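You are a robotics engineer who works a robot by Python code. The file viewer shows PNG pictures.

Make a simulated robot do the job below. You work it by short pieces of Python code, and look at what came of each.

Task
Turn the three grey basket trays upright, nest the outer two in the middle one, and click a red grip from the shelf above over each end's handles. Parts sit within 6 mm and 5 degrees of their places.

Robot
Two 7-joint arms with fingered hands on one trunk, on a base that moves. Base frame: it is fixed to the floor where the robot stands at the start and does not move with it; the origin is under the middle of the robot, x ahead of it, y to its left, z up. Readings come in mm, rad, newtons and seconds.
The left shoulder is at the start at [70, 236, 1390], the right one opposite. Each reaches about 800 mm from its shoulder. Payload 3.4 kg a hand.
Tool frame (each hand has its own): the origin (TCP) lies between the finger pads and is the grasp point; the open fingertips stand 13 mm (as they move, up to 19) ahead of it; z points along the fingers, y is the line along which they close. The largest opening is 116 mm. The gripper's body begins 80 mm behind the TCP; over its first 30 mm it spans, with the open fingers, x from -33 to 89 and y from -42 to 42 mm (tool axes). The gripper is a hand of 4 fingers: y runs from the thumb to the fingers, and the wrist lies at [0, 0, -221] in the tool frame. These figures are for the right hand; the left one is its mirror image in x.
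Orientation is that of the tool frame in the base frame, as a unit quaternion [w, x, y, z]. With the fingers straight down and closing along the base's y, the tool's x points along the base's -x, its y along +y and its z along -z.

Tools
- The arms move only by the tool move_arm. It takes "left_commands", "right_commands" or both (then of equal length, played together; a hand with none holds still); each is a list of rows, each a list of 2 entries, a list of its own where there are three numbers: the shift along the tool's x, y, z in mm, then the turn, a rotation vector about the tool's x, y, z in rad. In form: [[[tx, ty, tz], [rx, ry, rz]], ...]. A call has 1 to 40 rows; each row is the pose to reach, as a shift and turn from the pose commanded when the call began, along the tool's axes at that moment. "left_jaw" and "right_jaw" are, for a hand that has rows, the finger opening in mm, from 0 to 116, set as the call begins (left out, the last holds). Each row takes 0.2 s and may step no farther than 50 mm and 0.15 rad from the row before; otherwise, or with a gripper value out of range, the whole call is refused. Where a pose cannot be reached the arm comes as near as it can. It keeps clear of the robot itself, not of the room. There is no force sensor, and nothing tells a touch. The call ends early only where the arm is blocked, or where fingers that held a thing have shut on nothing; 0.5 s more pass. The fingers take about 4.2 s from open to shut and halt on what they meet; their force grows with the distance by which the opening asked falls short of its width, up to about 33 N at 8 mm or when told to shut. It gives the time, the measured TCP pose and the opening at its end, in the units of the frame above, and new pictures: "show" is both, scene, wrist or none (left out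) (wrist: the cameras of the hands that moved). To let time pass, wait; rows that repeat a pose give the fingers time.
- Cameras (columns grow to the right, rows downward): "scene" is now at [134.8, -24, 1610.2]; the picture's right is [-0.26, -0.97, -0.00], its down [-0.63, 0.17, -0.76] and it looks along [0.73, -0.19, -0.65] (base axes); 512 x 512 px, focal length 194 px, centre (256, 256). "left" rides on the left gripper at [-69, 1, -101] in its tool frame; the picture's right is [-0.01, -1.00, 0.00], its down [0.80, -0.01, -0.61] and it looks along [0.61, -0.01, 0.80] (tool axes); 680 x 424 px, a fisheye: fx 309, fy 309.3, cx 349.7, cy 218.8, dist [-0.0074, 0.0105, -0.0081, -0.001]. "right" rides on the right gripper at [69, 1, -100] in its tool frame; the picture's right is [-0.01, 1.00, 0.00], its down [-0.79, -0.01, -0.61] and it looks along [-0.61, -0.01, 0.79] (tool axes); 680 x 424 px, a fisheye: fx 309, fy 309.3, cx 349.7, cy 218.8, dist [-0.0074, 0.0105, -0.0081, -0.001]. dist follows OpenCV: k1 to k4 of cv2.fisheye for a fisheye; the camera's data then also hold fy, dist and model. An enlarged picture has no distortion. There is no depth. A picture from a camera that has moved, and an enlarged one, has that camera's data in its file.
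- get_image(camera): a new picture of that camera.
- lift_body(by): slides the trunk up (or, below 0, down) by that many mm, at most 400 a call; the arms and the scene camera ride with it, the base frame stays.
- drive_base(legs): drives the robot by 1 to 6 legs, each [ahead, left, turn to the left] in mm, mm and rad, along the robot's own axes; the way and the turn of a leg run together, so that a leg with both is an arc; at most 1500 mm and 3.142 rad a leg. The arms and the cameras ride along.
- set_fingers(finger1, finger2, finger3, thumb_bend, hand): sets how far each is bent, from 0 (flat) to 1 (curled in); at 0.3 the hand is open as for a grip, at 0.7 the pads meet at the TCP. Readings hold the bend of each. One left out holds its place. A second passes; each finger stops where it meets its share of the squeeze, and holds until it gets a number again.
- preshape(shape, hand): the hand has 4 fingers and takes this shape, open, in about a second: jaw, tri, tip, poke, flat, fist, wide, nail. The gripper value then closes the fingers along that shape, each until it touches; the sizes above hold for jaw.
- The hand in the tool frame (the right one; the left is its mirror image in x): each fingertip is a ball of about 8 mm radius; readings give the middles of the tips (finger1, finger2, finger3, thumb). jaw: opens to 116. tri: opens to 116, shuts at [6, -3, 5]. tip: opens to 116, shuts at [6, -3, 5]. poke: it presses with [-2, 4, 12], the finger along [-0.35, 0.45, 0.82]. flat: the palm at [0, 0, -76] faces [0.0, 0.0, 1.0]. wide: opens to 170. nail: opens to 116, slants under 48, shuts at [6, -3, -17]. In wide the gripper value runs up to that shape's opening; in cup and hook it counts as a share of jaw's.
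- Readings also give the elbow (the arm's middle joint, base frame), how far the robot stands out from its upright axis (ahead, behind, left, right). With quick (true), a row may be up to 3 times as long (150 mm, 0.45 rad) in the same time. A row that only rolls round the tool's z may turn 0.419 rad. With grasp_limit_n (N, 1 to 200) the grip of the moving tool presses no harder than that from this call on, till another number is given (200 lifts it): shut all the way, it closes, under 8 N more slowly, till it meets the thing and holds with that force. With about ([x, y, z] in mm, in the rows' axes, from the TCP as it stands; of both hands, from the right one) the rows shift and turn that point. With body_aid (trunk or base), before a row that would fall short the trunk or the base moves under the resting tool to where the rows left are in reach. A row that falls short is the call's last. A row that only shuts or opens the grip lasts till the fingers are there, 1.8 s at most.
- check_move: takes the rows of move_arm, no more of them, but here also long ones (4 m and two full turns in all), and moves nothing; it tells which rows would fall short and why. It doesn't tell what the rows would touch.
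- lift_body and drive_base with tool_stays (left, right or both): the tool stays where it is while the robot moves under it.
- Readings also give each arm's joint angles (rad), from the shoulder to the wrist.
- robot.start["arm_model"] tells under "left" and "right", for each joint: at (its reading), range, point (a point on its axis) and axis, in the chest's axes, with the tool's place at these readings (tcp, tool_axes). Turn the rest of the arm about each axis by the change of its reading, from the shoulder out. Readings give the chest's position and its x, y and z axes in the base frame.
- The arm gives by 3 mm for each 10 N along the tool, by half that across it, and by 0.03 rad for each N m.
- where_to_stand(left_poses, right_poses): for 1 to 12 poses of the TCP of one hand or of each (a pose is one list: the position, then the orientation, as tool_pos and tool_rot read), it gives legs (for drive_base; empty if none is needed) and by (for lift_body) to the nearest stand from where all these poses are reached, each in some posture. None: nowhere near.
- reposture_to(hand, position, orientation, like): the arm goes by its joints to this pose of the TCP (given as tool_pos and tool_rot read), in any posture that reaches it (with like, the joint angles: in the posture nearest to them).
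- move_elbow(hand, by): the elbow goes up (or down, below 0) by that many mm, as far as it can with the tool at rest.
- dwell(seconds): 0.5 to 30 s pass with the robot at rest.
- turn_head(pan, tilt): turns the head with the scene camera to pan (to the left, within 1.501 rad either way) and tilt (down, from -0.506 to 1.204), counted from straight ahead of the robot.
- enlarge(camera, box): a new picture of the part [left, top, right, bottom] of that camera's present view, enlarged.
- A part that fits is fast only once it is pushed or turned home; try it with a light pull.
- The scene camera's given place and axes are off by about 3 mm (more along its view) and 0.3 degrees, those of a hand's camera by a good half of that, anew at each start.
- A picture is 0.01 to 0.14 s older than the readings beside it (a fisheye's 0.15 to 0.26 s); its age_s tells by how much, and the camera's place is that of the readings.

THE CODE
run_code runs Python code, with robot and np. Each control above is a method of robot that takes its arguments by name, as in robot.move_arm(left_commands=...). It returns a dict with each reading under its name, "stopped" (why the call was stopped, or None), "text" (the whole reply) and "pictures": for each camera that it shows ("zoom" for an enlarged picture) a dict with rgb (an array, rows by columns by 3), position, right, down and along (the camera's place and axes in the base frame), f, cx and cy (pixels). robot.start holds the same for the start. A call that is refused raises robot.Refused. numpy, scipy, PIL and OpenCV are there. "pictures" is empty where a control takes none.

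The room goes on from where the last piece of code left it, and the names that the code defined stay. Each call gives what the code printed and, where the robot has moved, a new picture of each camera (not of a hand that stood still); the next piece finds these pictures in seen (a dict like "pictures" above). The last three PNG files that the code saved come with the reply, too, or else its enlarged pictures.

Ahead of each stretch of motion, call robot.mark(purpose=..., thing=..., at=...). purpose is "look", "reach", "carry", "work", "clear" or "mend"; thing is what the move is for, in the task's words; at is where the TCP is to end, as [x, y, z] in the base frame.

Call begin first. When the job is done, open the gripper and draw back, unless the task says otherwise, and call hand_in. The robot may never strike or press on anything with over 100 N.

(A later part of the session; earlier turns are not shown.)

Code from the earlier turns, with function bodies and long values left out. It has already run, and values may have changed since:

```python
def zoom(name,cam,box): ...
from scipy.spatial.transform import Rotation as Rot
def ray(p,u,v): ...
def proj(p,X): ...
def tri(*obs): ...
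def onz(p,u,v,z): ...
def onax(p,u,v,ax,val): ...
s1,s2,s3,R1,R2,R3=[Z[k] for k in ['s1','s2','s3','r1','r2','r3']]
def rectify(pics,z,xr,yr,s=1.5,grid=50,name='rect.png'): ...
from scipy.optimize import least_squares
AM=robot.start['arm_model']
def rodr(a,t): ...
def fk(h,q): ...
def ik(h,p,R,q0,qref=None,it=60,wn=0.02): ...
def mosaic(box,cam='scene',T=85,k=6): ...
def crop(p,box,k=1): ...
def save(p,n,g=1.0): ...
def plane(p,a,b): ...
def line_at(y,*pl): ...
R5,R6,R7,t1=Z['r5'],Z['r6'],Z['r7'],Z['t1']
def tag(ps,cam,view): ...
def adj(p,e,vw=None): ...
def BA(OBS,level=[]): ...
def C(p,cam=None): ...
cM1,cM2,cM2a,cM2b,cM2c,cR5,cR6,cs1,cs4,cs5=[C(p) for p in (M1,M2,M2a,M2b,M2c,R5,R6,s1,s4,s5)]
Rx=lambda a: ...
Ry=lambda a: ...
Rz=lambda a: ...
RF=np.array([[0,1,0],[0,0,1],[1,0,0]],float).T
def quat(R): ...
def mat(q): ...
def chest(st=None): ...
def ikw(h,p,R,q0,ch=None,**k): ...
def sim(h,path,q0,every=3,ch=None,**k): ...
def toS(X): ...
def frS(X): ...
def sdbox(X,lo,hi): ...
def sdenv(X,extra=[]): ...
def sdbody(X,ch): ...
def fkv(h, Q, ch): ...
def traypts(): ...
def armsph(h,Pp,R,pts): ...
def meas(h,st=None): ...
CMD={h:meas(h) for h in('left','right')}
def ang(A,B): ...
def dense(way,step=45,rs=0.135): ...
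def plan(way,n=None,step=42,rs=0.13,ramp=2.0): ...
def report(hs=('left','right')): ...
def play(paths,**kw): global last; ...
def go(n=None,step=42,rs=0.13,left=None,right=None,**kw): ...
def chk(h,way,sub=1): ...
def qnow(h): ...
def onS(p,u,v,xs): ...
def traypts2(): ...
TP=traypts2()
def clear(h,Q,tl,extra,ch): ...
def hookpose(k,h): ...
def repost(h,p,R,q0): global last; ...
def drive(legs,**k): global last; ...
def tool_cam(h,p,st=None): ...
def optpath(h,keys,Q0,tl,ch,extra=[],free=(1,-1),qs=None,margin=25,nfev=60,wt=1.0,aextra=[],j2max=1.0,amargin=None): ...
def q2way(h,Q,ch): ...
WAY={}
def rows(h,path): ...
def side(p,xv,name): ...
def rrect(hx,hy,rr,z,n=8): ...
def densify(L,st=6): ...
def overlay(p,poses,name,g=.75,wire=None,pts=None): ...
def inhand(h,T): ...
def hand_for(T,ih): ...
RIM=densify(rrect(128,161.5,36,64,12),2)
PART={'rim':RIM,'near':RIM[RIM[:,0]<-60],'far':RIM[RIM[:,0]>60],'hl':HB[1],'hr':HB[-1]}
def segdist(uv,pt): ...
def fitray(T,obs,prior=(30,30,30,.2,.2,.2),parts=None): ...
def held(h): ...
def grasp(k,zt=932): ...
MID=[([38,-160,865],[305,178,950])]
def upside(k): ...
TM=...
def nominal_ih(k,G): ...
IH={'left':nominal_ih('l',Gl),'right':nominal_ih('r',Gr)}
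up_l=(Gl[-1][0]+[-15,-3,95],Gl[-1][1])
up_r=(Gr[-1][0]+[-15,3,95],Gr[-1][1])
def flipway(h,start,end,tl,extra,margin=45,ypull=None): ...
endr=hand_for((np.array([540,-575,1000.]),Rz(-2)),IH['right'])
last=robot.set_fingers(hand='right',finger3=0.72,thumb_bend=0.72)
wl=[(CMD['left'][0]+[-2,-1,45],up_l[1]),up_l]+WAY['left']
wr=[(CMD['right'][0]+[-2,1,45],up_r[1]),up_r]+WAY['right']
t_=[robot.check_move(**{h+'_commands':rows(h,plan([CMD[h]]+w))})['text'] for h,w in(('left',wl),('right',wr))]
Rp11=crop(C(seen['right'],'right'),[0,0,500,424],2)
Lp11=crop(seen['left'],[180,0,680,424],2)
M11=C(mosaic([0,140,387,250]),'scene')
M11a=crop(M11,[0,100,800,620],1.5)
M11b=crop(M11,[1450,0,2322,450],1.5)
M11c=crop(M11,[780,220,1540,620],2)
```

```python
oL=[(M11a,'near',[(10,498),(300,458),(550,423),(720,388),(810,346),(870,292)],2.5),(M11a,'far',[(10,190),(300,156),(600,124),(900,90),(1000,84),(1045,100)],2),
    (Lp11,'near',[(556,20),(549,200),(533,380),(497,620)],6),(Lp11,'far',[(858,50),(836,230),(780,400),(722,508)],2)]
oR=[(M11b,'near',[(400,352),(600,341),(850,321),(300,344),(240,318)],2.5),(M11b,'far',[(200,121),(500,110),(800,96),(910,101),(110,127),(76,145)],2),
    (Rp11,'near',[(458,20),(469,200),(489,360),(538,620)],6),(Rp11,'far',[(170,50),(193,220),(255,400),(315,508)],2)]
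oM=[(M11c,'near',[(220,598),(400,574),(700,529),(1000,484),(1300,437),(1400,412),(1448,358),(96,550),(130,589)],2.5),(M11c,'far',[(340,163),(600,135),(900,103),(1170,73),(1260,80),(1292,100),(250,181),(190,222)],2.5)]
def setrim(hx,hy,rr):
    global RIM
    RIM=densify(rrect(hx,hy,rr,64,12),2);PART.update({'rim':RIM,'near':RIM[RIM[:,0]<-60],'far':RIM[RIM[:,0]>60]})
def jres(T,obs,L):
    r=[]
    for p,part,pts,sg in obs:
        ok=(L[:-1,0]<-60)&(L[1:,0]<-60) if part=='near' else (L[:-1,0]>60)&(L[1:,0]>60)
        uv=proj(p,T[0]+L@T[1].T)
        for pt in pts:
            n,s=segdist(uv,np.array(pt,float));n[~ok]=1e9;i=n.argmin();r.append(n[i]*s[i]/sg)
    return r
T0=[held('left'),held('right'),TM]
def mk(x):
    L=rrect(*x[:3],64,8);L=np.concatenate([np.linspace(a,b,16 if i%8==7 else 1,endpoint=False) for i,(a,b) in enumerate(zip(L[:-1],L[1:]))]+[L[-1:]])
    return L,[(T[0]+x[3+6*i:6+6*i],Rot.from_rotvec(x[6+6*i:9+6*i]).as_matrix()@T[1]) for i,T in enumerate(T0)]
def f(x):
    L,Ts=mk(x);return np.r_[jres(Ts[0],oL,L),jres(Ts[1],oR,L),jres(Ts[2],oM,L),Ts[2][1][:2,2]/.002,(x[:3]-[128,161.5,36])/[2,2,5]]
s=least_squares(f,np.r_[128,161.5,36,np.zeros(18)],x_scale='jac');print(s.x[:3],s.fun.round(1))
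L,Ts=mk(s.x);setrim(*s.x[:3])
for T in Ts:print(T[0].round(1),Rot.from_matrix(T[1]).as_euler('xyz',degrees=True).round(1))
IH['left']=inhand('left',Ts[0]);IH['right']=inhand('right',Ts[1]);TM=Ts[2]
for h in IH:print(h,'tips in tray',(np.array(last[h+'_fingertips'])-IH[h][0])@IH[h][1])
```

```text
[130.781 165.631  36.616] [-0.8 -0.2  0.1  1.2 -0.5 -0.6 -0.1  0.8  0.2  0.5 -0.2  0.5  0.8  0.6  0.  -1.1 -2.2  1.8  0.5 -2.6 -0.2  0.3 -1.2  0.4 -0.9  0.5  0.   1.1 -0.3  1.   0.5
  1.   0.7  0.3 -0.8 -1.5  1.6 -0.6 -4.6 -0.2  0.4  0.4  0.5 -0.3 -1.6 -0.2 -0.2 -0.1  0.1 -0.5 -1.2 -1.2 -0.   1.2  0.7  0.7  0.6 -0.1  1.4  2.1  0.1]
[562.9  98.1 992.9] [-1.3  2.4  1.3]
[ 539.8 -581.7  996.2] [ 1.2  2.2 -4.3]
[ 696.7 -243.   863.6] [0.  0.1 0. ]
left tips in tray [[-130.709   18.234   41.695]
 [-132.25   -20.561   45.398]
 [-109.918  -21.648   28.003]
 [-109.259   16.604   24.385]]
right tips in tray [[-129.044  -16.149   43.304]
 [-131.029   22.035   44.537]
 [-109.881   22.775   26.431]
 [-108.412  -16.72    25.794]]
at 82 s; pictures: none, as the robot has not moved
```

```python
setrim(128.7,162.8,35)
TL=fitray(Ts[0],oL);TRt=fitray(Ts[1],oR);TM=fitray((np.array([685,-244.5,868.5]),Rz(-.3)),oM,prior=(30,30,.5,.001,.001,.2))
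IH['left']=inhand('left',TL);IH['right']=inhand('right',TRt)
for h in IH:print(h,'tips in tray',(np.array(last[h+'_fingertips'])-IH[h][0])@IH[h][1])
def over(h,d,pitch=0):return hand_for((TM[0]+d,TM[1]@Ry(pitch)),IH[h])
chk('right',[over('right',[-50,-130,118]),over('right',[-5,-12,104]),over('right',[0,0,80]),over('right',[0,0,25])])
chk('left',[over('left',[-50,130,128]),over('left',[-5,12,116]),over('left',[0,0,90]),over('left',[0,0,35])])
```

```text
c [560.8  94.6 993.6] rpy [-1.4  2.3  1.1] res [-0.7 -0.1  0.1  0.9 -0.8 -0.3  0.1  1.   0.3  0.7 -0.2  0.7  1.   0.7  0.  -1.1 -2.4  1.6  0.2 -3.2]
c [ 537.4 -578.3  997. ] rpy [ 1.2  2.1 -4.1] res [-0.3  0.4 -1.   0.  -0.9  0.7  0.2  1.2  0.2  1.1  0.8  1.2  0.7  0.3 -0.8 -1.8  1.2 -0.9 -5.2]
c [ 686.5 -243.3  868.2] rpy [ 0.  0. -0.] res [-0.4  0.5  0.5  0.5 -0.3 -1.8 -0.2 -0.3 -0.6 -0.1 -0.7 -1.4 -1.4 -0.4  1.3  0.4  0.8]
left tips in tray [[-128.401   21.274   41.548]
 [-129.821  -17.527   45.232]
 [-107.526  -18.539   27.786]
 [-106.986   19.716   24.188]]
right tips in tray [[-126.355  -19.028   42.96 ]
 [-128.224   19.162   44.193]
 [-107.11    19.839   26.045]
 [-105.759  -19.661   25.409]]
13 every row is in reach
right fingertips at the last pose, as now bent (base frame): [[558.0, -262.0, 935.0], [557.0, -224.0, 937.0], [578.0, -223.0, 920.0], [579.0, -261.0, 918.0]]
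13 left hand would fall short: row 8, 9, 10, 11, 12, 13 (row 8: joint 2 at its end (1 is at the shoulder); short by 38.0 mm and 0.0 rad; another posture of the arm reaches the last pose; with body_aid the robot looks for a place from which the rows are in reach)
left fingertips at the last pose, as now bent (base frame): [[557.0, -223.0, 946.0], [556.0, -261.0, 950.0], [578.0, -262.0, 932.0], [579.0, -224.0, 928.0]]
at 82 s; pictures: scene
```

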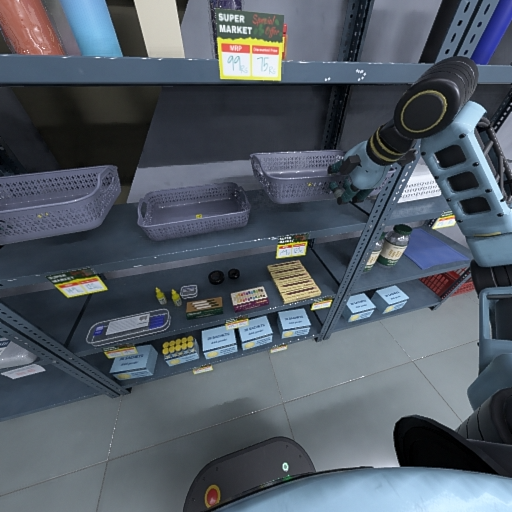

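```python
pl_=plan([CMD['left'],over('left',[-50,130,128]),over('left',[-5,12,116]),over('left',[0,0,90]),over('left',[0,0,35])])
c0,A0=chest()
for dz in(0,-80):
  for dx in(0,80,150):
    o=[]
    for dy in(0,-50,-100,-150,-200):
        q=qnow('left');worst=0
        for p,R in pl_[1::2]+[pl_[-1]]:
            rg=np.array(AM['left']['range']);chx=(c0+[dx,dy,dz],A0)
            def f(q_):
                Pp,Rr,_=fkv('left',q_[None],chx);return np.r_[(Pp[0]-p),300*Rot.from_matrix(R@Rr[0].T).as_rotvec(),(q_-q)*.5]
            s=least_squares(f,np.clip(q,rg[:,0]+.021,rg[:,1]-.021),bounds=(rg[:,0]+.02,rg[:,1]-.02));q=s.x;worst=max(worst,np.linalg.norm(s.fun[:6]))
        o.append((dy,round(worst),q[:2].round(2).tolist()))
    print(dz,dx,o)
```

```text
0 0 [(0, 92, [-1.13, 2.55]), (-50, 57, [-1.13, 2.55]), (-100, 25, [-1.13, 2.55]), (-150, 0, [-1.07, 2.52]), (-200, 0, [-0.75, 2.55])]
0 80 [(0, 64, [-1.13, 2.55]), (-50, 27, [-1.13, 2.55]), (-100, 0, [-0.92, 2.54]), (-150, 0, [-0.6, 2.55]), (-200, 0, [-0.41, 2.55])]
0 150 [(0, 51, [-1.13, 2.55]), (-50, 11, [-1.13, 2.55]), (-100, 0, [-0.63, 2.55]), (-150, 0, [-0.34, 2.55]), (-200, 0, [-0.15, 2.55])]
-80 0 [(0, 108, [-1.13, 2.55]), (-50, 75, [-1.13, 2.55]), (-100, 45, [-1.13, 2.55]), (-150, 18, [-1.13, 2.55]), (-200, 0, [-0.89, 2.47])]
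-80 80 [(0, 80, [-1.1, 2.55]), (-50, 45, [-1.09, 2.55]), (-100, 11, [-1.07, 2.54]), (-150, 0, [-0.57, 2.51]), (-200, 0, [-0.34, 2.53])]
-80 150 [(0, 62, [-1.0, 2.55]), (-50, 25, [-0.99, 2.55]), (-100, 0, [-0.56, 2.53]), (-150, 0, [-0.22, 2.55]), (-200, 0, [-0.04, 2.55])]
at 82 s; pictures: none, as the robot has not moved
```

```python
def ok(h,way):
    p=plan([CMD[h]]+way);p=p if len(p)<=40 else p[::-1][::2][::-1]
    t=robot.check_move(**{h+'_commands':rows(h,p)})['text'];return t.split('\n')[0][:150]
fin=[over('left',[-50,130,128]),over('left',[-5,12,116]),over('left',[0,0,90]),over('left',[0,0,35])]
for c,pit,yw in(([480,100,990],0,0),([430,100,990],0,0),([380,120,990],0,0),([380,200,990],0,0),([430,100,920],0,0),([480,100,1000],-20,0),([430,100,1000],-20,0),([480,100,990],0,-15),([430,100,990],0,-15)):
    print(c,pit,yw,ok('left',[hand_for((np.array(c,float),Rz(yw)@Ry(pit)),IH['left'])]+fin))
tl=IH['left'][0]+TP@IH['left'][1].T
for tgt in(hand_for((np.array([540,-100,1010.]),np.eye(3)),IH['left']),hand_for((np.array([500,90,1000.]),np.eye(3)),IH['left'])):
    qb=ikw('left',*tgt,[2.3,0.6,-1.9,1.6,-1.5,1.3,1.1],qref=[2.5,0.8,-2.1,1.6,-1.2,1.0,.6]);print(qb[:3])
    clear('left',np.linspace(qnow('left'),qb[0],9),tl,MID,chest())
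```

```text
[480, 100, 990] 0 0 left hand would fall short: row 11, 12, 13, 14, 15, 16 (row 11: joint 2 at its end (1 is at the shoulder); short by 35.0 mm and 0.0 rad; another postu
[430, 100, 990] 0 0 left hand would fall short: row 13, 14, 15, 16, 17, 18 (row 13: joint 2 at its end (1 is at the shoulder); short by 35.0 mm and 0.0 rad; another postu
[380, 120, 990] 0 0 left hand would fall short: row 15, 16, 17, 18, 19, 20 (row 15: joint 2 at its end (1 is at the shoulder); short by 31.0 mm and 0.0 rad; another postu
[380, 200, 990] 0 0 left hand would fall short: row 17, 18, 19, 20, 21, 22 (row 17: joint 2 at its end (1 is at the shoulder); short by 34.0 mm and 0.0 rad; another postu
[430, 100, 920] 0 0 left hand would fall short: row 14, 15, 16, 17, 18, 19 (row 14: joint 1, 2 at its end (1 is at the shoulder); short by 38.0 mm and 0.0 rad; another po
[480, 100, 1000] -20 0 left hand would fall short: row 4 (row 4: joint 2, 4 at its end (1 is at the shoulder); short by 4.0 mm and 0.017 rad; another posture of the arm reac
[430, 100, 1000] -20 0 left hand would fall short: row 4, 5 (row 4: joint 4 at its end (1 is at the shoulder); short by 19.0 mm and 0.052 rad; another posture of the arm rea
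[480, 100, 990] 0 -15 left hand would fall short: row 12, 13, 14, 15, 16, 17 (row 12: joint 2 at its end (1 is at the shoulder); short by 36.0 mm and 0.0 rad; another postu
[430, 100, 990] 0 -15 left hand would fall short: row 13, 14, 15, 16, 17, 18 (row 13: joint 2 at its end (1 is at the shoulder); short by 28.0 mm and 0.0 rad; another postu
(array([ 2.735,  0.693, -2.159,  1.971, -1.304,  1.208,  1.075]), np.float64(1.3796244387938543e-13), np.float64(1.704568488491385e-16))
0 [ 0.12  2.56  0.01  1.9  -0.73  0.81  0.25] [ 430.   98. 1021.] z [ 0.59 -0.03 -0.81] y [-0.81  0.04 -0.59] arm env 146 body 220 tray env 22 body 375 xmax 173 z 992..1085 y -68..268
1 [ 0.45  2.32 -0.26  1.9  -0.8   0.86  0.35] [ 399.  176. 1032.] z [ 0.67 -0.11 -0.74] y [-0.73 -0.29 -0.62] arm env 160 body 245 tray env -19 body 400 xmax 148 z 972..1145 y 37..390
2 [ 0.77  2.09 -0.53  1.91 -0.88  0.91  0.45] [ 389.  193. 1006.] z [ 0.7  -0.26 -0.66] y [-0.69 -0.5  -0.53] arm env 158 body 264 tray env -11 body 413 xmax 134 z 905..1150 y 73..410
3 [ 1.1   1.86 -0.8   1.92 -0.95  0.96  0.56] [403. 152. 982.] z [ 0.67 -0.44 -0.59] y [-0.72 -0.55 -0.41] arm env 162 body 281 tray env -18 body 408 xmax 151 z 846..1139 y 44..344
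4 [ 1.43  1.62 -1.07  1.93 -1.02  1.01  0.66] [421.  71. 979.] z [ 0.58 -0.59 -0.56] y [-0.81 -0.47 -0.34] arm env 154 body 280 tray env -10 body 390 xmax 174 z 827..1137 y -37..232
5 [ 1.75  1.39 -1.35  1.94 -1.09  1.06  0.77] [424. -19. 989.] z [ 0.46 -0.65 -0.6 ] y [-0.88 -0.31 -0.35] arm env 156 body 261 tray env -13 body 368 xmax 174 z 839..1142 y -161..130
6 [ 2.08  1.16 -1.62  1.95 -1.16  1.11  0.87] [414. -90. 999.] z [ 0.41 -0.57 -0.71] y [-0.9  -0.13 -0.41] arm env 156 body 234 tray env -22 body 338 xmax 164 z 866..1134 y -267..62
7 [ 2.41  0.93 -1.89  1.96 -1.23  1.16  0.97] [ 407. -119. 1006.] z [ 0.47 -0.35 -0.81] y [-0.87  0.   -0.5 ] arm env 156 body 206 tray env -10 body 324 xmax 162 z 915..1108 y -303..42
8 [ 2.73  0.69 -2.16  1.97 -1.3   1.21  1.08] [ 412.  -98. 1030.] z [ 0.62 -0.02 -0.79] y [-0.78  0.07 -0.62] arm env 151 body 161 tray env 64 body 341 xmax 160 z 1014..1093 y -267..67
(array([ 2.715,  1.444, -2.028,  2.135, -1.515,  1.558,  0.637]), np.float64(1.9065862296939058e-13), np.float64(6.300726230600181e-16))
0 [ 0.12  2.56  0.01  1.9  -0.73  0.81  0.25] [ 430.   98. 1021.] z [ 0.59 -0.03 -0.81] y [-0.81  0.04 -0.59] arm env 146 body 220 tray env 22 body 375 xmax 173 z 992..1085 y -68..268
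1 [ 0.44  2.42 -0.24  1.93 -0.83  0.9   0.3 ] [ 384.  183. 1039.] z [ 0.64 -0.   -0.77] y [-0.76 -0.17 -0.63] arm env 170 body 236 tray env -8 body 383 xmax 135 z 1003..1127 y 34..391
2 [ 0.77  2.28 -0.5   1.96 -0.93  1.    0.35] [ 348.  227. 1023.] z [ 0.66 -0.05 -0.75] y [-0.72 -0.33 -0.61] arm env 186 body 244 tray env -8 body 386 xmax 98 z 965..1131 y 92..452
3 [ 1.09  2.14 -0.75  1.99 -1.03  1.09  0.39] [334. 231. 993.] z [ 0.66 -0.15 -0.73] y [-0.72 -0.41 -0.56] arm env 197 body 256 tray env -19 body 381 xmax 84 z 910..1116 y 102..455
4 [ 1.42  2.   -1.01  2.02 -1.12  1.18  0.44] [341. 205. 969.] z [ 0.64 -0.26 -0.72] y [-0.75 -0.4  -0.52] arm env 196 body 272 tray env -18 body 366 xmax 91 z 870..1099 y 75..413
5 [ 1.74  1.86 -1.26  2.05 -1.22  1.28  0.49] [355. 164. 962.] z [ 0.6  -0.32 -0.73] y [-0.8  -0.32 -0.52] arm env 197 body 277 tray env -20 body 348 xmax 104 z 861..1090 y 27..357
6 [ 2.07  1.72 -1.52  2.08 -1.32  1.37  0.54] [367. 124. 970.] z [ 0.57 -0.31 -0.76] y [-0.82 -0.19 -0.54] arm env 196 body 265 tray env -5 body 331 xmax 111 z 883..1087 y -23..302
7 [ 2.39  1.58 -1.77  2.11 -1.42  1.46  0.59] [373.  97. 990.] z [ 0.57 -0.21 -0.79] y [-0.81 -0.05 -0.58] arm env 204 body 250 tray env 22 body 317 xmax 112 z 931..1085 y -63..269
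8 [ 2.72  1.44 -2.03  2.14 -1.51  1.56  0.64] [ 372.   92. 1020.] z [ 0.62 -0.02 -0.79] y [-0.78  0.07 -0.62] arm env 199 body 230 tray env 32 body 312 xmax 112 z 1004..1083 y -77..257
at 82 s; pictures: scene
```

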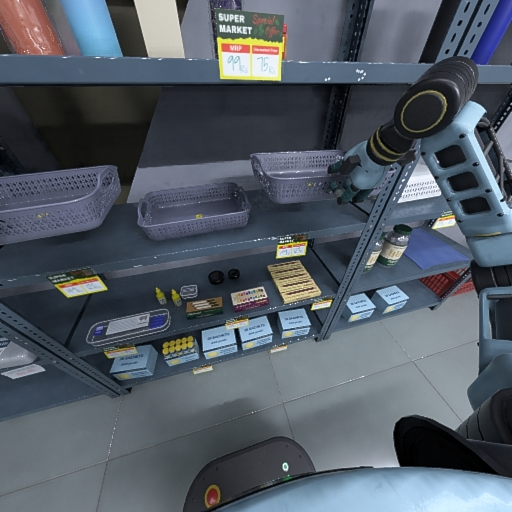

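```python
for c,pit,yw in(([500,100,1000],-20,0),([520,100,1010],-20,0),([480,100,1000],-15,0),([470,100,1000],-10,0),([500,100,1000],-15,-5),([490,100,1020],-20,-3),([460,105,1030],-15,-3),([450,105,1000],-10,-3)):
    T=(np.array(c,float),Rz(yw)@Ry(pit));X=T[0]+TP@T[1].T
    print(c,pit,yw,sdenv(X,MID).min().round(),X[:,0].max().round(),X[X[:,0]>540,1].min().round(),ok('left',[hand_for(T,IH['left'])]+fin))
```

```text
[500, 100, 1000] -20 0 24.0 610.0 -64.0 left hand would fall short: row 12, 13, 14, 15, 16, 17 (row 12: joint 2 at its end (1 is at the shoulder); short by 37.0 mm and 0.0 rad; another postu
[520, 100, 1010] -20 0 22.0 630.0 -64.0 left hand would fall short: row 11, 12, 13, 14, 15, 16 (row 11: joint 2 at its end (1 is at the shoulder); short by 27.0 mm and 0.0 rad; another postu
[480, 100, 1000] -15 0 24.0 593.0 -64.0 left hand would fall short: row 11, 12, 13, 14, 15, 16 (row 11: joint 2 at its end (1 is at the shoulder); short by 29.0 mm and 0.0 rad; another postu
[470, 100, 1000] -10 0 25.0 587.0 -64.0 left hand would fall short: row 11, 12, 13, 14, 15, 16 (row 11: joint 2 at its end (1 is at the shoulder); short by 28.0 mm and 0.0 rad; another postu
[500, 100, 1000] -15 -5 25.0 623.0 -70.0 left hand would fall short: row 11, 12, 13, 14, 15, 16 (row 11: joint 2 at its end (1 is at the shoulder); short by 28.0 mm and 0.0 rad; another postu
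[490, 100, 1020] -20 -3 27.0 606.0 -67.0 left hand would fall short: row 12, 13, 14, 15, 16, 17 (row 12: joint 2 at its end (1 is at the shoulder); short by 34.0 mm and 0.0 rad; another postu
[460, 105, 1030] -15 -3 24.0 579.0 -54.0 left hand would fall short: row 12, 13, 14, 15, 16, 17 (row 12: joint 2 at its end (1 is at the shoulder); short by 34.0 mm and 0.0 rad; another postu
[450, 105, 1000] -10 -3 25.0 574.0 -54.0 left hand would fall short: row 12, 13, 14, 15, 16, 17 (row 12: joint 2 at its end (1 is at the shoulder); short by 29.0 mm and 0.0 rad; another postu
at 82 s; pictures: scene
```

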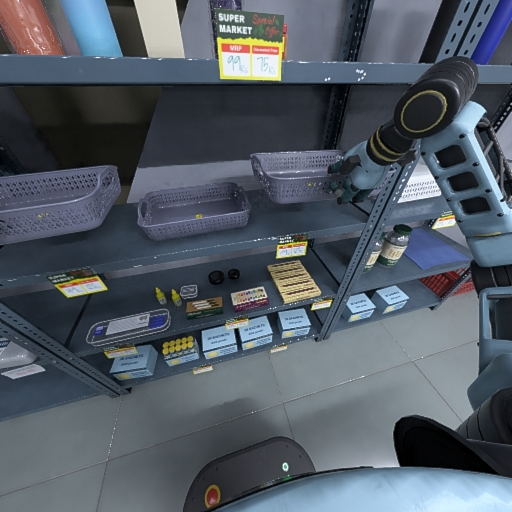

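```python
robot.mark(purpose='carry',thing='right grey basket tray into the middle one',at=over('right',[0,0,25])[0].round().tolist())
w=[over('right',[-55,-150,120]),over('right',[-6,-16,106]),over('right',[-1,-1,78])]
for p,R in plan([CMD['right']]+w,step=35):
    X=p+(IH['right'][0]+TP@IH['right'][1].T)@R.T;print(sdenv(X).min().round(),X[:,2].min().round(),X[:,1].max().round(),end=' | ')
go(right=w,step=35)
Rp12=crop(C(robot.get_image(camera='right')['pictures']['right'],'right'),[0,0,500,424],2)
M12=crop(C(mosaic([110,150,274,250]),'scene'),[0,0,984,600],1.5)
overlay(M12,[held('right'),TM],'a.png',wire=[RIM]);overlay(Rp12,[held('right'),TM],'b.png',.6,wire=[RIM])
```

```text
47.0 994.0 -402.0 | 71.0 995.0 -380.0 | 104.0 996.0 -348.0 | 131.0 996.0 -316.0 | 128.0 995.0 -284.0 | 115.0 994.0 -253.0 | 102.0 992.0 -221.0 | 92.0 990.0 -190.0 | 81.0 988.0 -157.0 | 71.0 985.0 -125.0 | 62.0 978.0 -93.0 | 58.0 958.0 -80.0 | 57.0 950.0 -77.0 | t 85.5 stopped None chest [-81.7, -229.2, 991.2]
right [ 557.3 -239.7  965.1] err [-0.6  4.9  0. ] [-0.002 -0.001  0.002] w 11.9 q [1.614, 0.047, -1.105, 1.136, 0.853, -1.611, -2.304] elb [248.8, -468.2, 1017.2]
at 85 s; pictures: scene, right, a.png, b.png
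```

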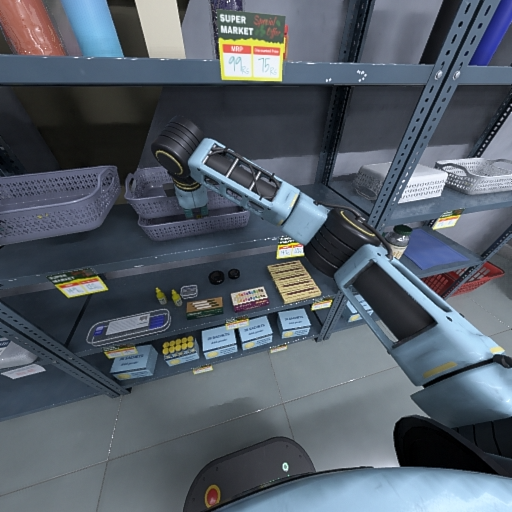

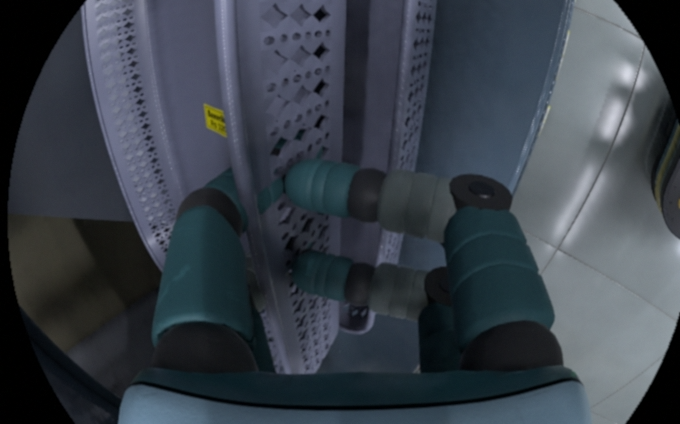

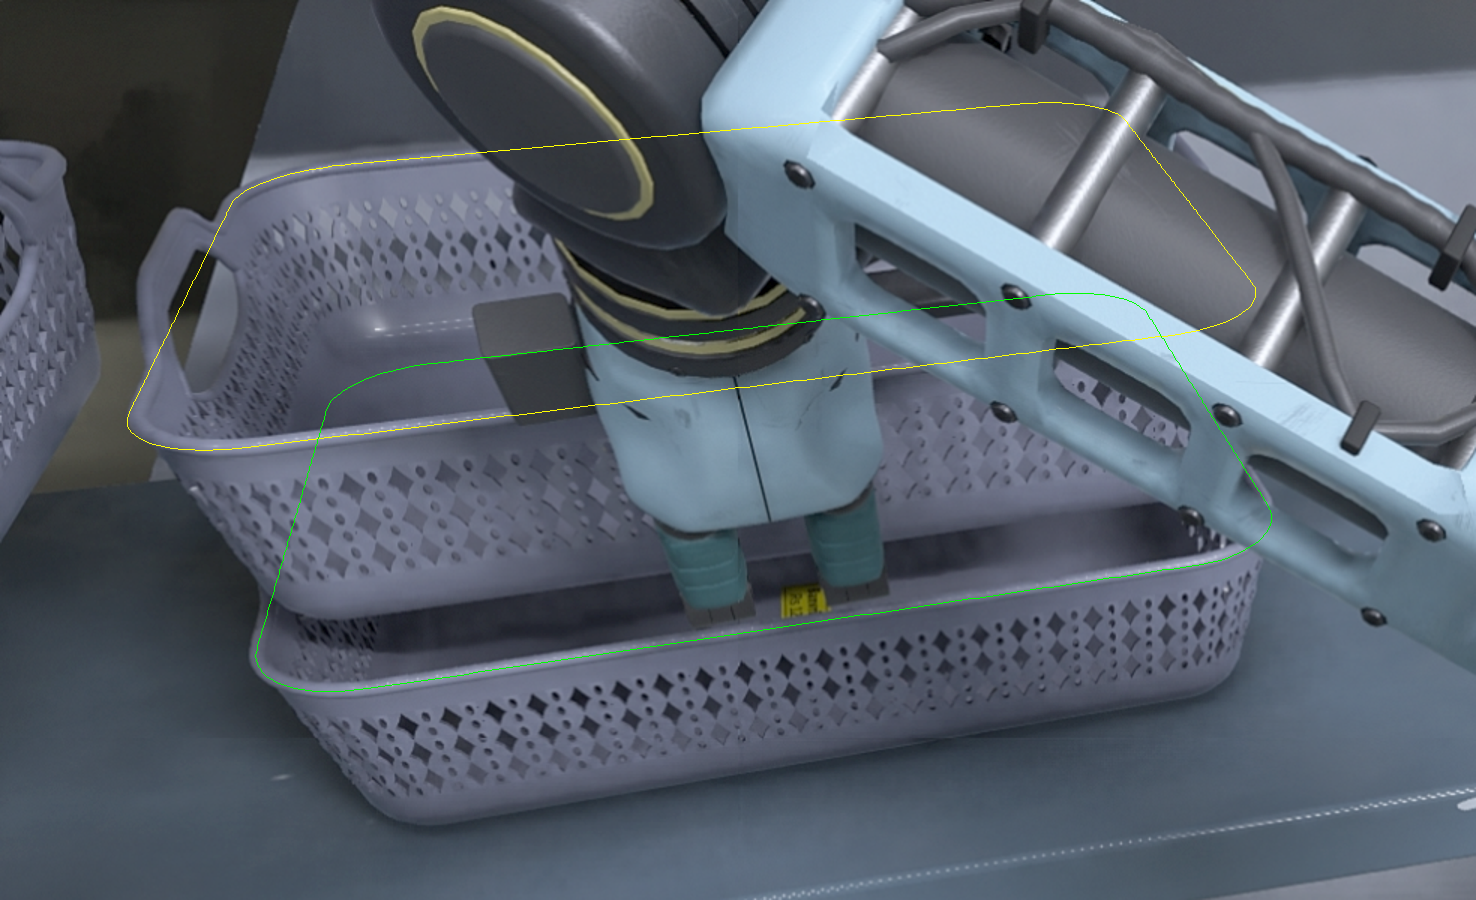

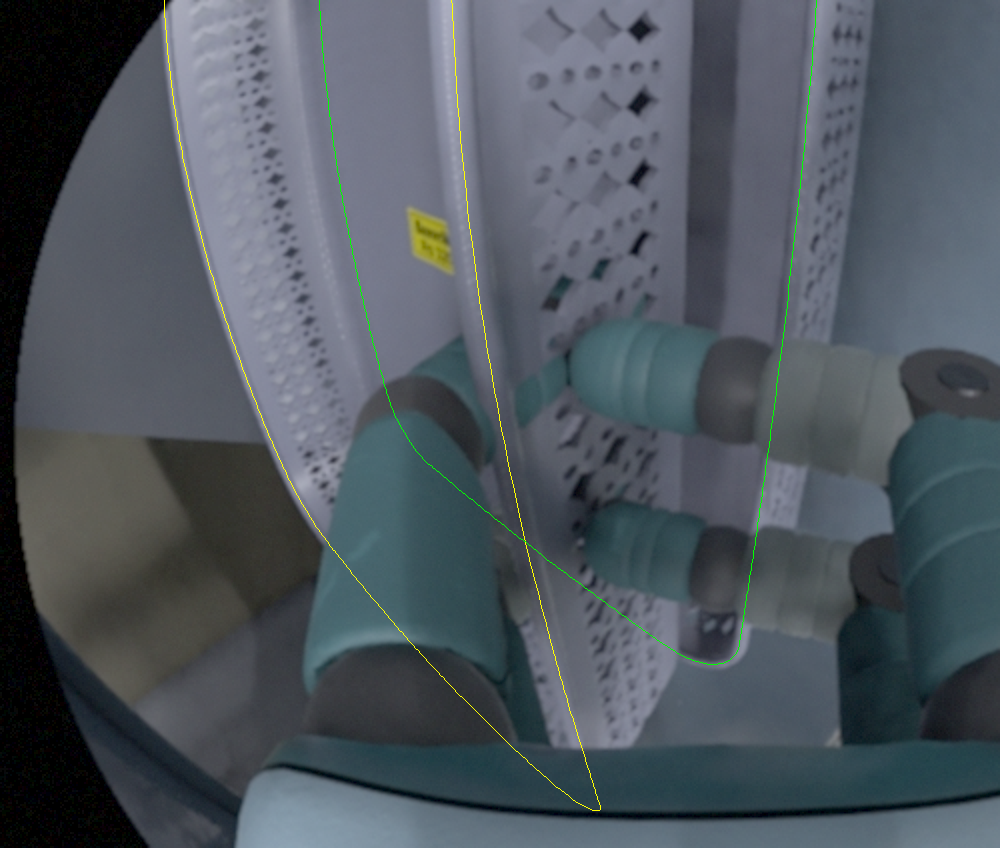

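```python
go(right=[over('right',[-1,-3,55],1),over('right',[-2.5,-3,26],4)],step=16)
T=held('right');print(T[0]-TM[0],Rot.from_matrix(T[1]).as_euler('xyz',degrees=True));print(last['right_fingertips'])
```

```text
t 87.8 stopped None chest [-81.8, -229.2, 991.2]
right [ 556.6 -246.1  922. ] err [-1.4  0.5  0.1] [-0.001 -0.002  0.003] w 11.9 q [1.545, 0.063, -1.119, 1.141, 0.864, -1.599, -2.304] elb [253.2, -471.1, 993.7]
[-3.838 -2.1   26.312] [-0.077  3.918  0.133]
[[19.1, -15.0, -18.4], [-19.1, -16.0, -20.2], [-19.3, -21.5, 7.1], [20.2, -20.4, 8.1]]
at 88 s; pictures: scene, right
```

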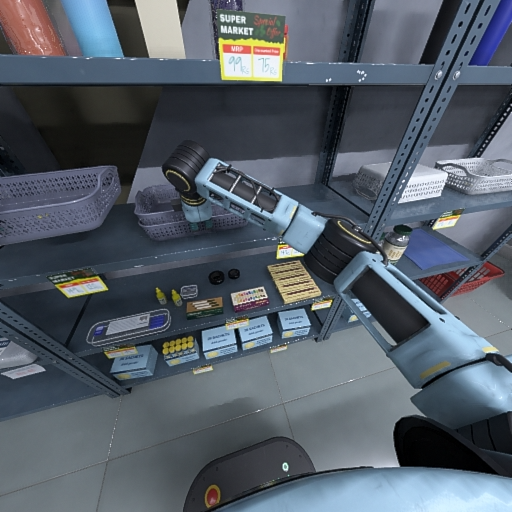

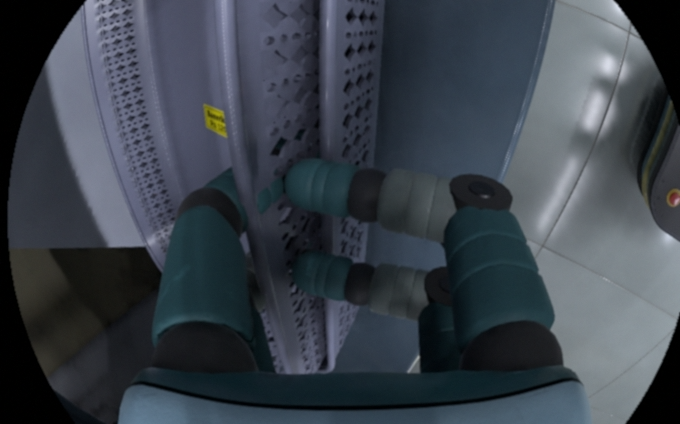

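```python
robot.mark(purpose='clear',thing='right grey basket tray',at=[470,-330,1010])
last=robot.set_fingers(hand='right',finger3=0.42,thumb_bend=0.42);print(last['right_fingertips']);report(['right'])
M13=crop(C(mosaic([110,160,274,250]),'scene'),[0,0,984,540],1.5);overlay(M13,[TM],'a.png',wire=[RIM])
```

```text
[[19.3, -7.9, -13.9], [-19.0, -16.8, -21.7], [-19.1, -47.7, 7.2], [19.0, -57.6, 5.6]]
t 89.2 stopped None chest [-82.0, -229.3, 991.2]
right [ 556.5 -246.   922.1] err [-1.5  0.6  0.2] [0.    0.002 0.002] w 36.8 q [1.545, 0.061, -1.117, 1.134, 0.867, -1.599, -2.307] elb [253.1, -469.4, 997.8]
at 89 s; pictures: scene, right, a.png
```

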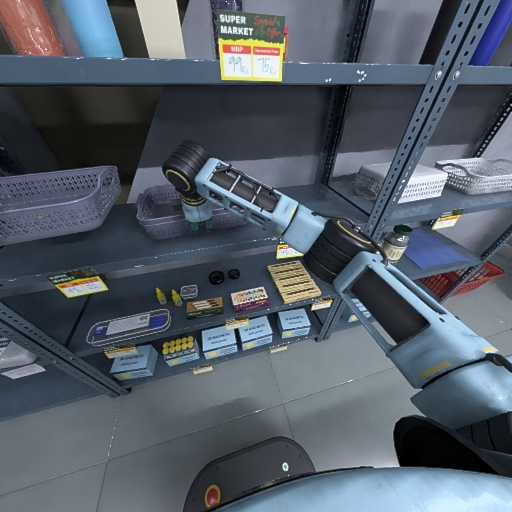

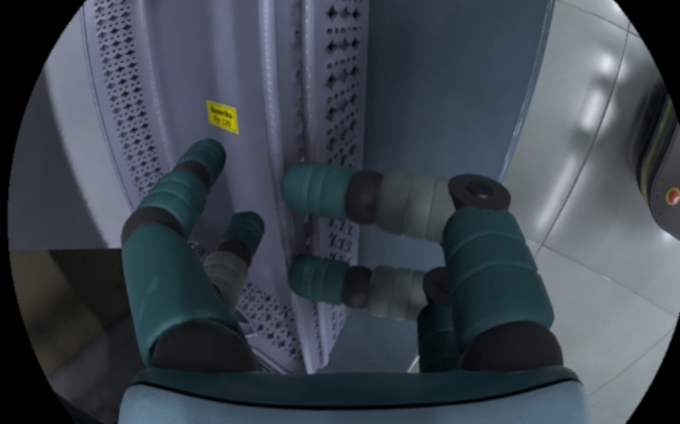

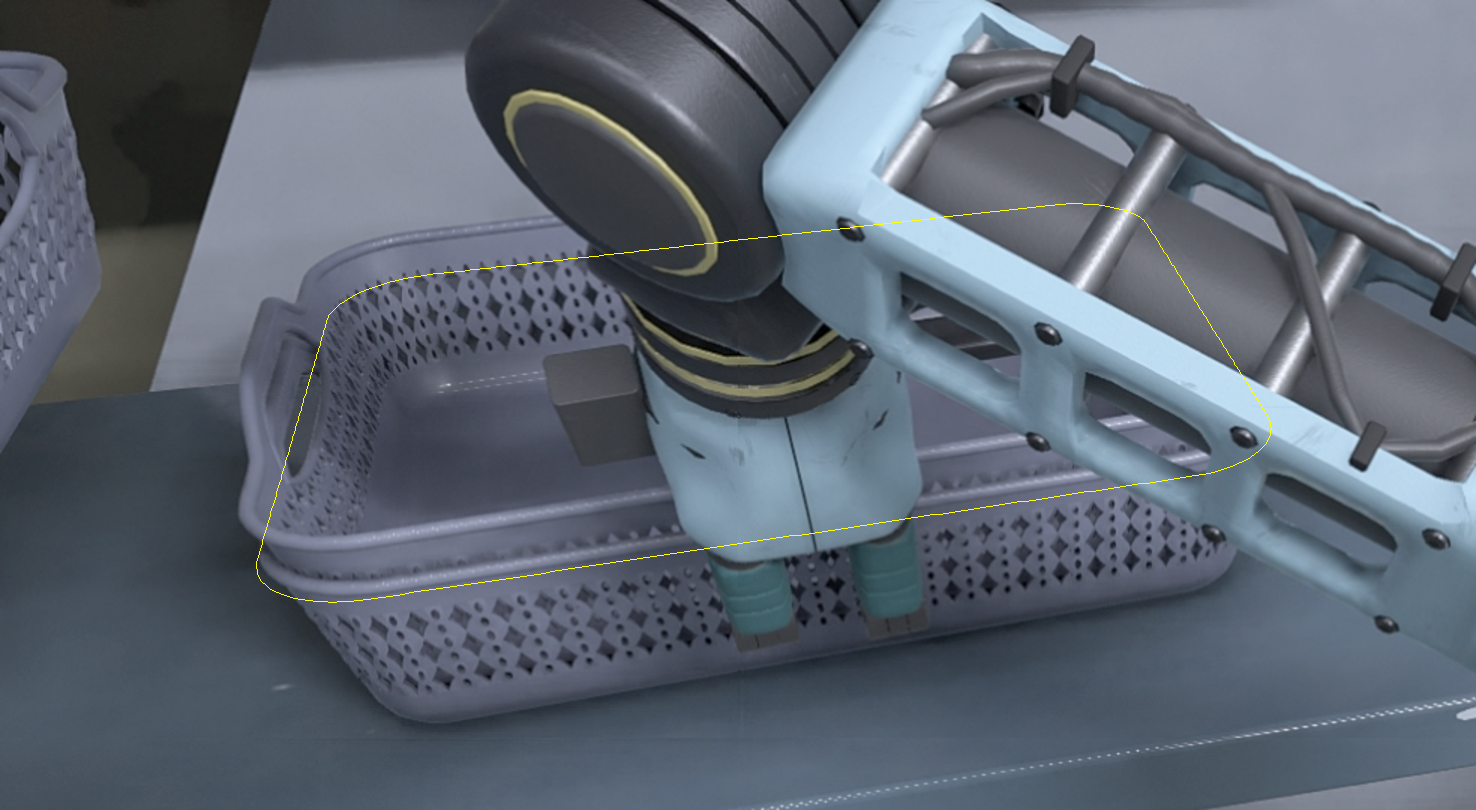

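```python
g1=crop(C(R1),[100,300,560,520],3);g2=crop(C(s3),[110,130,350,270],5);g3=crop(C(t1),[250,195,400,325],7)
save(g1,'a.png',.8);save(g2,'b.png',.8);save(g3,'c.png',.8)
```

```text
at 89 s; pictures: a.png, b.png, c.png
```

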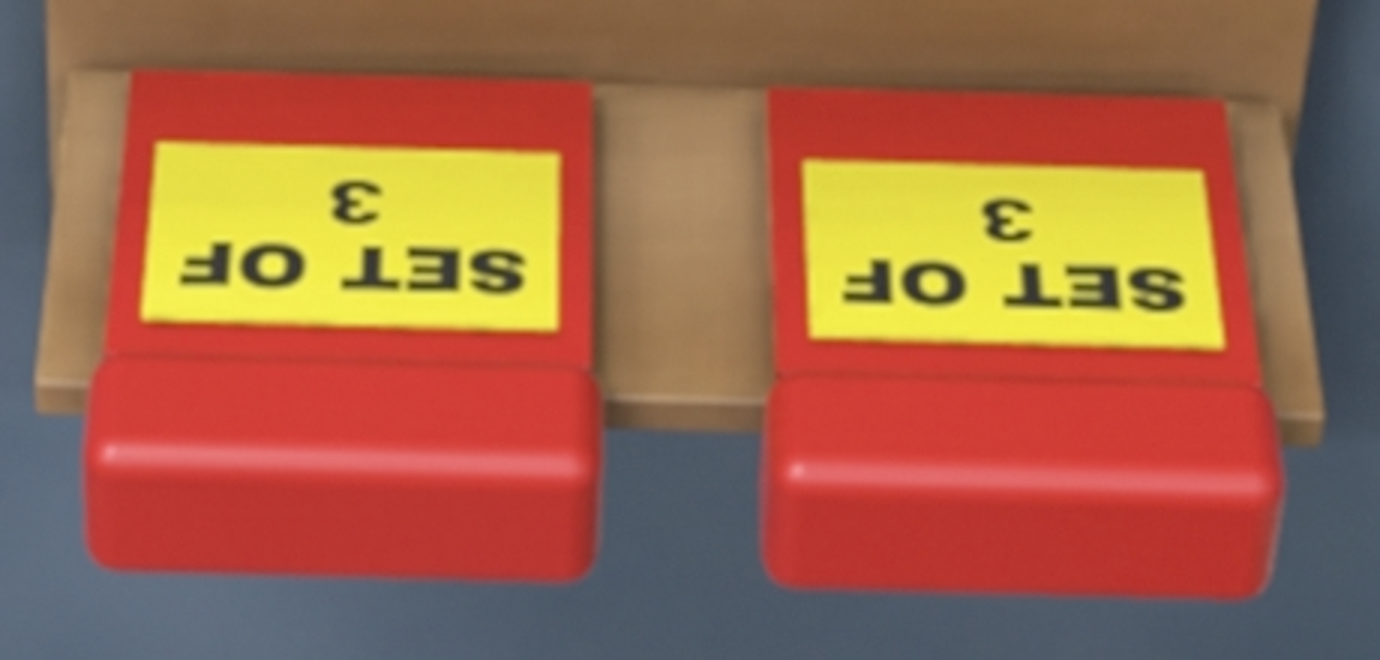

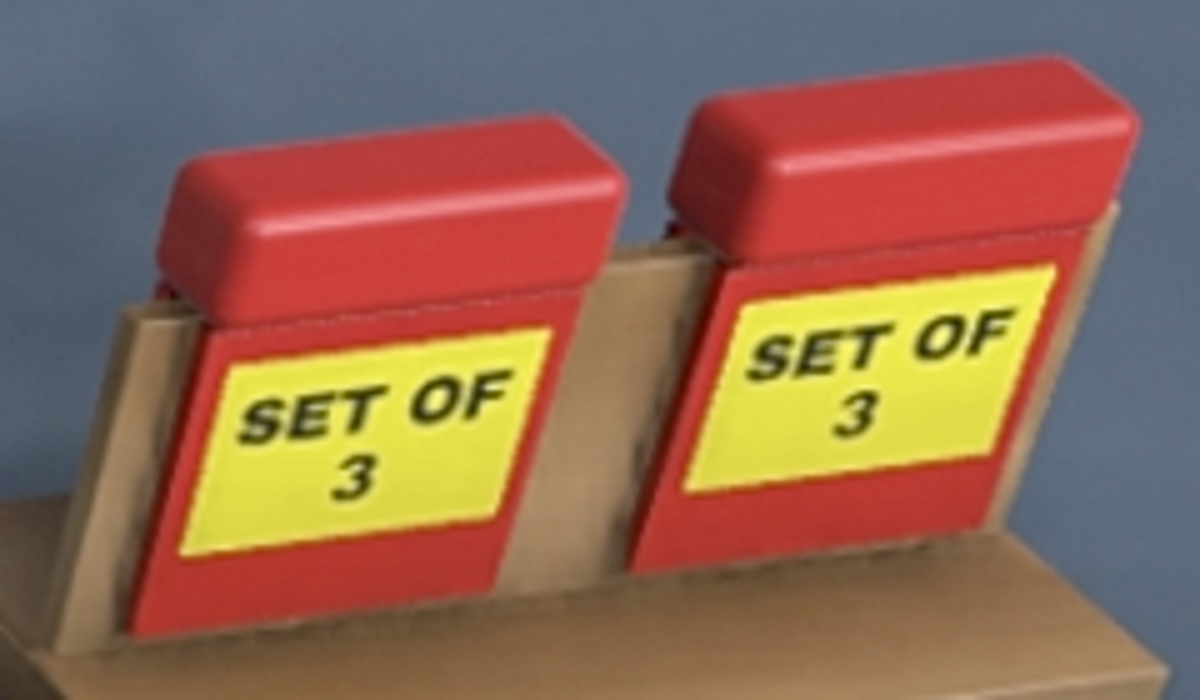

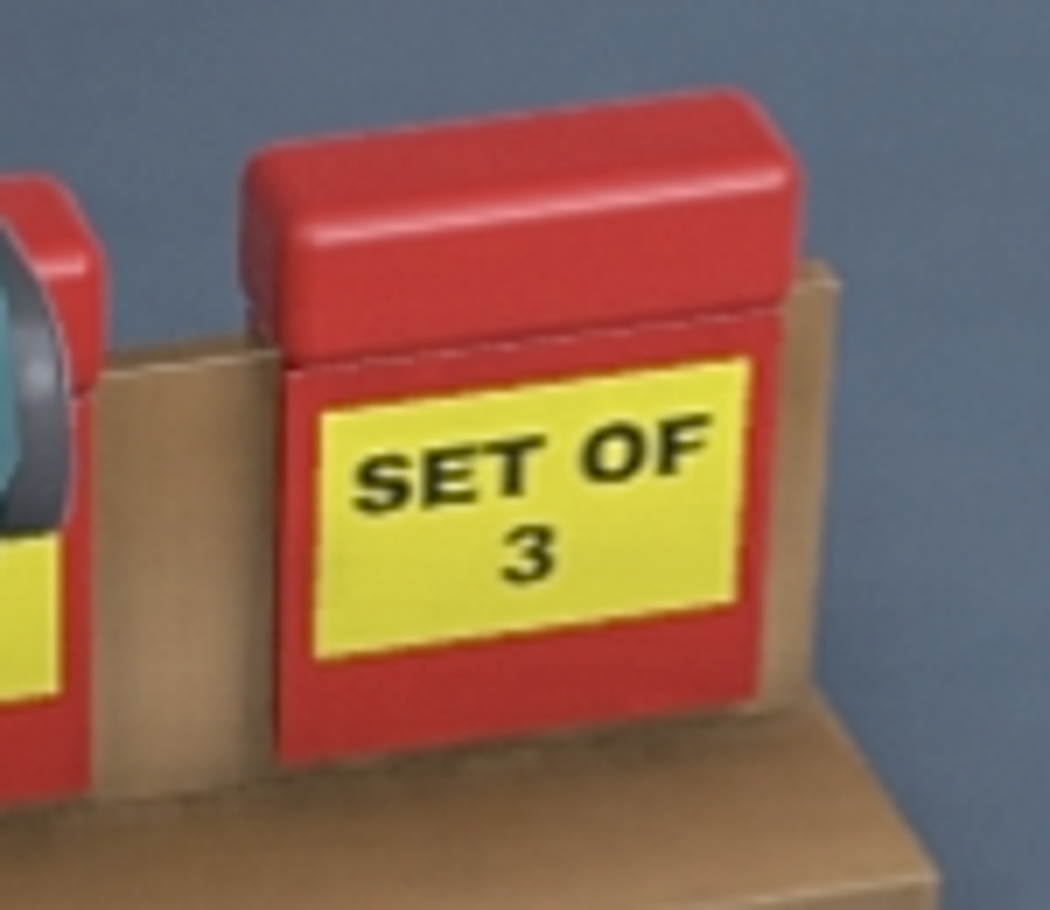

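```python
for n,o in {'R leg BL':[(g1,592,82),(g2,628,576),(g3,276,768)],'R leg BR':[(g1,131,69),(g2,982,527),(g3,757,696)],'R leg TL':[(g1,590,368),(g2,727,267),(g3,286,372)],'R leg TR':[(g1,105,354),(g2,1090,226),(g3,783,308)],
 'L leg BL':[(g1,1225,100),(g2,131,640)],'L leg BR':[(g1,767,87),(g2,495,592)],'L leg TL':[(g1,1260,387),(g2,213,332)],'L leg TR':[(g1,778,372),(g2,585,288)],
 'R lab TL':[(g1,559,331),(g2,742,302),(g3,320,413)],'R lab BR':[(g1,157,141),(g2,994,455),(g3,735,600)],
 'blade L top f':[(g1,1324,418),(g2,138,323)],'blade L top b':[(g1,1320,444),(g2,122,307)],'blade R top f':[(g1,36,386),(g2,1119,207),(g3,839,281)],'blade L bot':[(g1,1281,103),(g2,55,655)],'blade R bot':[(g1,71,70),(g2,1003,531),(g3,806,702)]}.items():print(n,tri(*o))
print('head back top',line_at(-475,plane(g1,(130,571),(550,583)),plane(g2,(730,92),(1040,55)),plane(g3,(290,143),(710,87))))
print('head top',onax(cM2c,480,142,0,608),'leg bottom',onax(cM2c,470,353,0,606))
print('purple',onz(cM1,1060,132,1250),'box',onz(cM1,775,177,1250),onz(cM1,907,157,1250),'blue',onz(cM1,625,294,1250))
```

```text
R leg BL (array([ 612.023, -455.09 , 1261.191]), [0.2, 0.2, 0.2])
R leg BR (array([ 609.894, -497.113, 1261.676]), [0.1, 0.1, 0.3])
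R leg TL (array([ 612.075, -455.156, 1297.601]), [0.1, 0.1, 0.2])
R leg TR (array([ 610.039, -497.035, 1297.512]), [0.0, 0.1, 0.1])
L leg BL (array([ 614.429, -397.126, 1261.501]), [0.2, 0.2])
L leg BR (array([ 612.356, -439.174, 1261.634]), [0.2, 0.2])
L leg TL (array([ 614.585, -397.26 , 1297.704]), [0.2, 0.2])
L leg TR (array([ 612.681, -439.01 , 1297.469]), [0.1, 0.1])
R lab TL (array([ 611.499, -457.891, 1293.654]), [0.0, 0.1, 0.1])
R lab BR (array([ 609.029, -494.141, 1271.734]), [0.2, 0.4, 0.2])
blade L top f (array([ 618.898, -391.379, 1297.305]), [0.2, 0.2])
blade L top b (array([ 622.189, -391.492, 1297.325]), [0.1, 0.1])
blade R top f (array([ 613.894, -503.414, 1297.087]), [0.3, 0.3, 0.1])
blade L bot (array([ 618.298, -391.358, 1258.097]), [0.0, 0.0])
blade R bot (array([ 612.881, -503.001, 1258.495]), [0.2, 0.1, 0.3])
head back top (-475, array([ 623.221, 1311.268]), array([-0.033, -0.152,  0.12 ]))
head top [ 608.    -492.675 1311.526] leg bottom [ 606.    -492.897 1261.179]
purple [ 763.533 -393.524 1250.   ] box [ 757.48  -206.774 1250.   ] [ 759.032 -290.365 1250.   ] blue [ 646.487 -122.017 1250.   ]
at 89 s; pictures: none, as the robot has not moved
```

```python
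PH=45
def Rpick(yaw,ph=PH):  # hand points along Rz(yaw)x, pitched down, camera underneath (right hand)
    return Rz(yaw)@Ry(ph)@RF@Rz(-90)
RG=Rpick(90-2.8);print(RG.T)
p0,R0_=CMD['right']
pa=[(p0+[-4,0,0],R0_),(p0+[-10,0,0],R0_),(p0+[-15,0,3],R0_)]
w=[pa[-1],(p0+[-22,0,25],R0_),(p0+[-55,-5,62],R0_),(np.array([295,-350,1050.]),RG)]
path=pa+plan(w)
t=robot.check_move(right_commands=rows('right',path))['text'];print(t)
if t.startswith('every'):play({'right':path})
M14=crop(C(mosaic([120,160,284,250]),'scene'),[0,0,900,540],1.7);overlay(M14,[TM],'a.png',wire=[RIM])
```

```text
[[-0.035 -0.706 -0.707]
 [-0.999  0.049  0.   ]
 [ 0.035  0.706 -0.707]]
every row is in reach
right fingertips at the last pose, as now bent (base frame): [[300.0, -374.0, 1046.0], [310.0, -353.0, 1079.0], [342.0, -334.0, 1058.0], [350.0, -363.0, 1033.0]]
t 93.3 stopped None chest [-83.7, -229.9, 989.3]
right [ 293.6 -351.6 1048.9] err [-1.4 -1.6 -1.1] [ 0.002 -0.003 -0.003] w 27.1 q [1.489, 0.932, -0.728, 1.925, 2.173, -1.581, -1.923] elb [151.6, -683.0, 996.6]
at 93 s; pictures: scene, right, a.png
```

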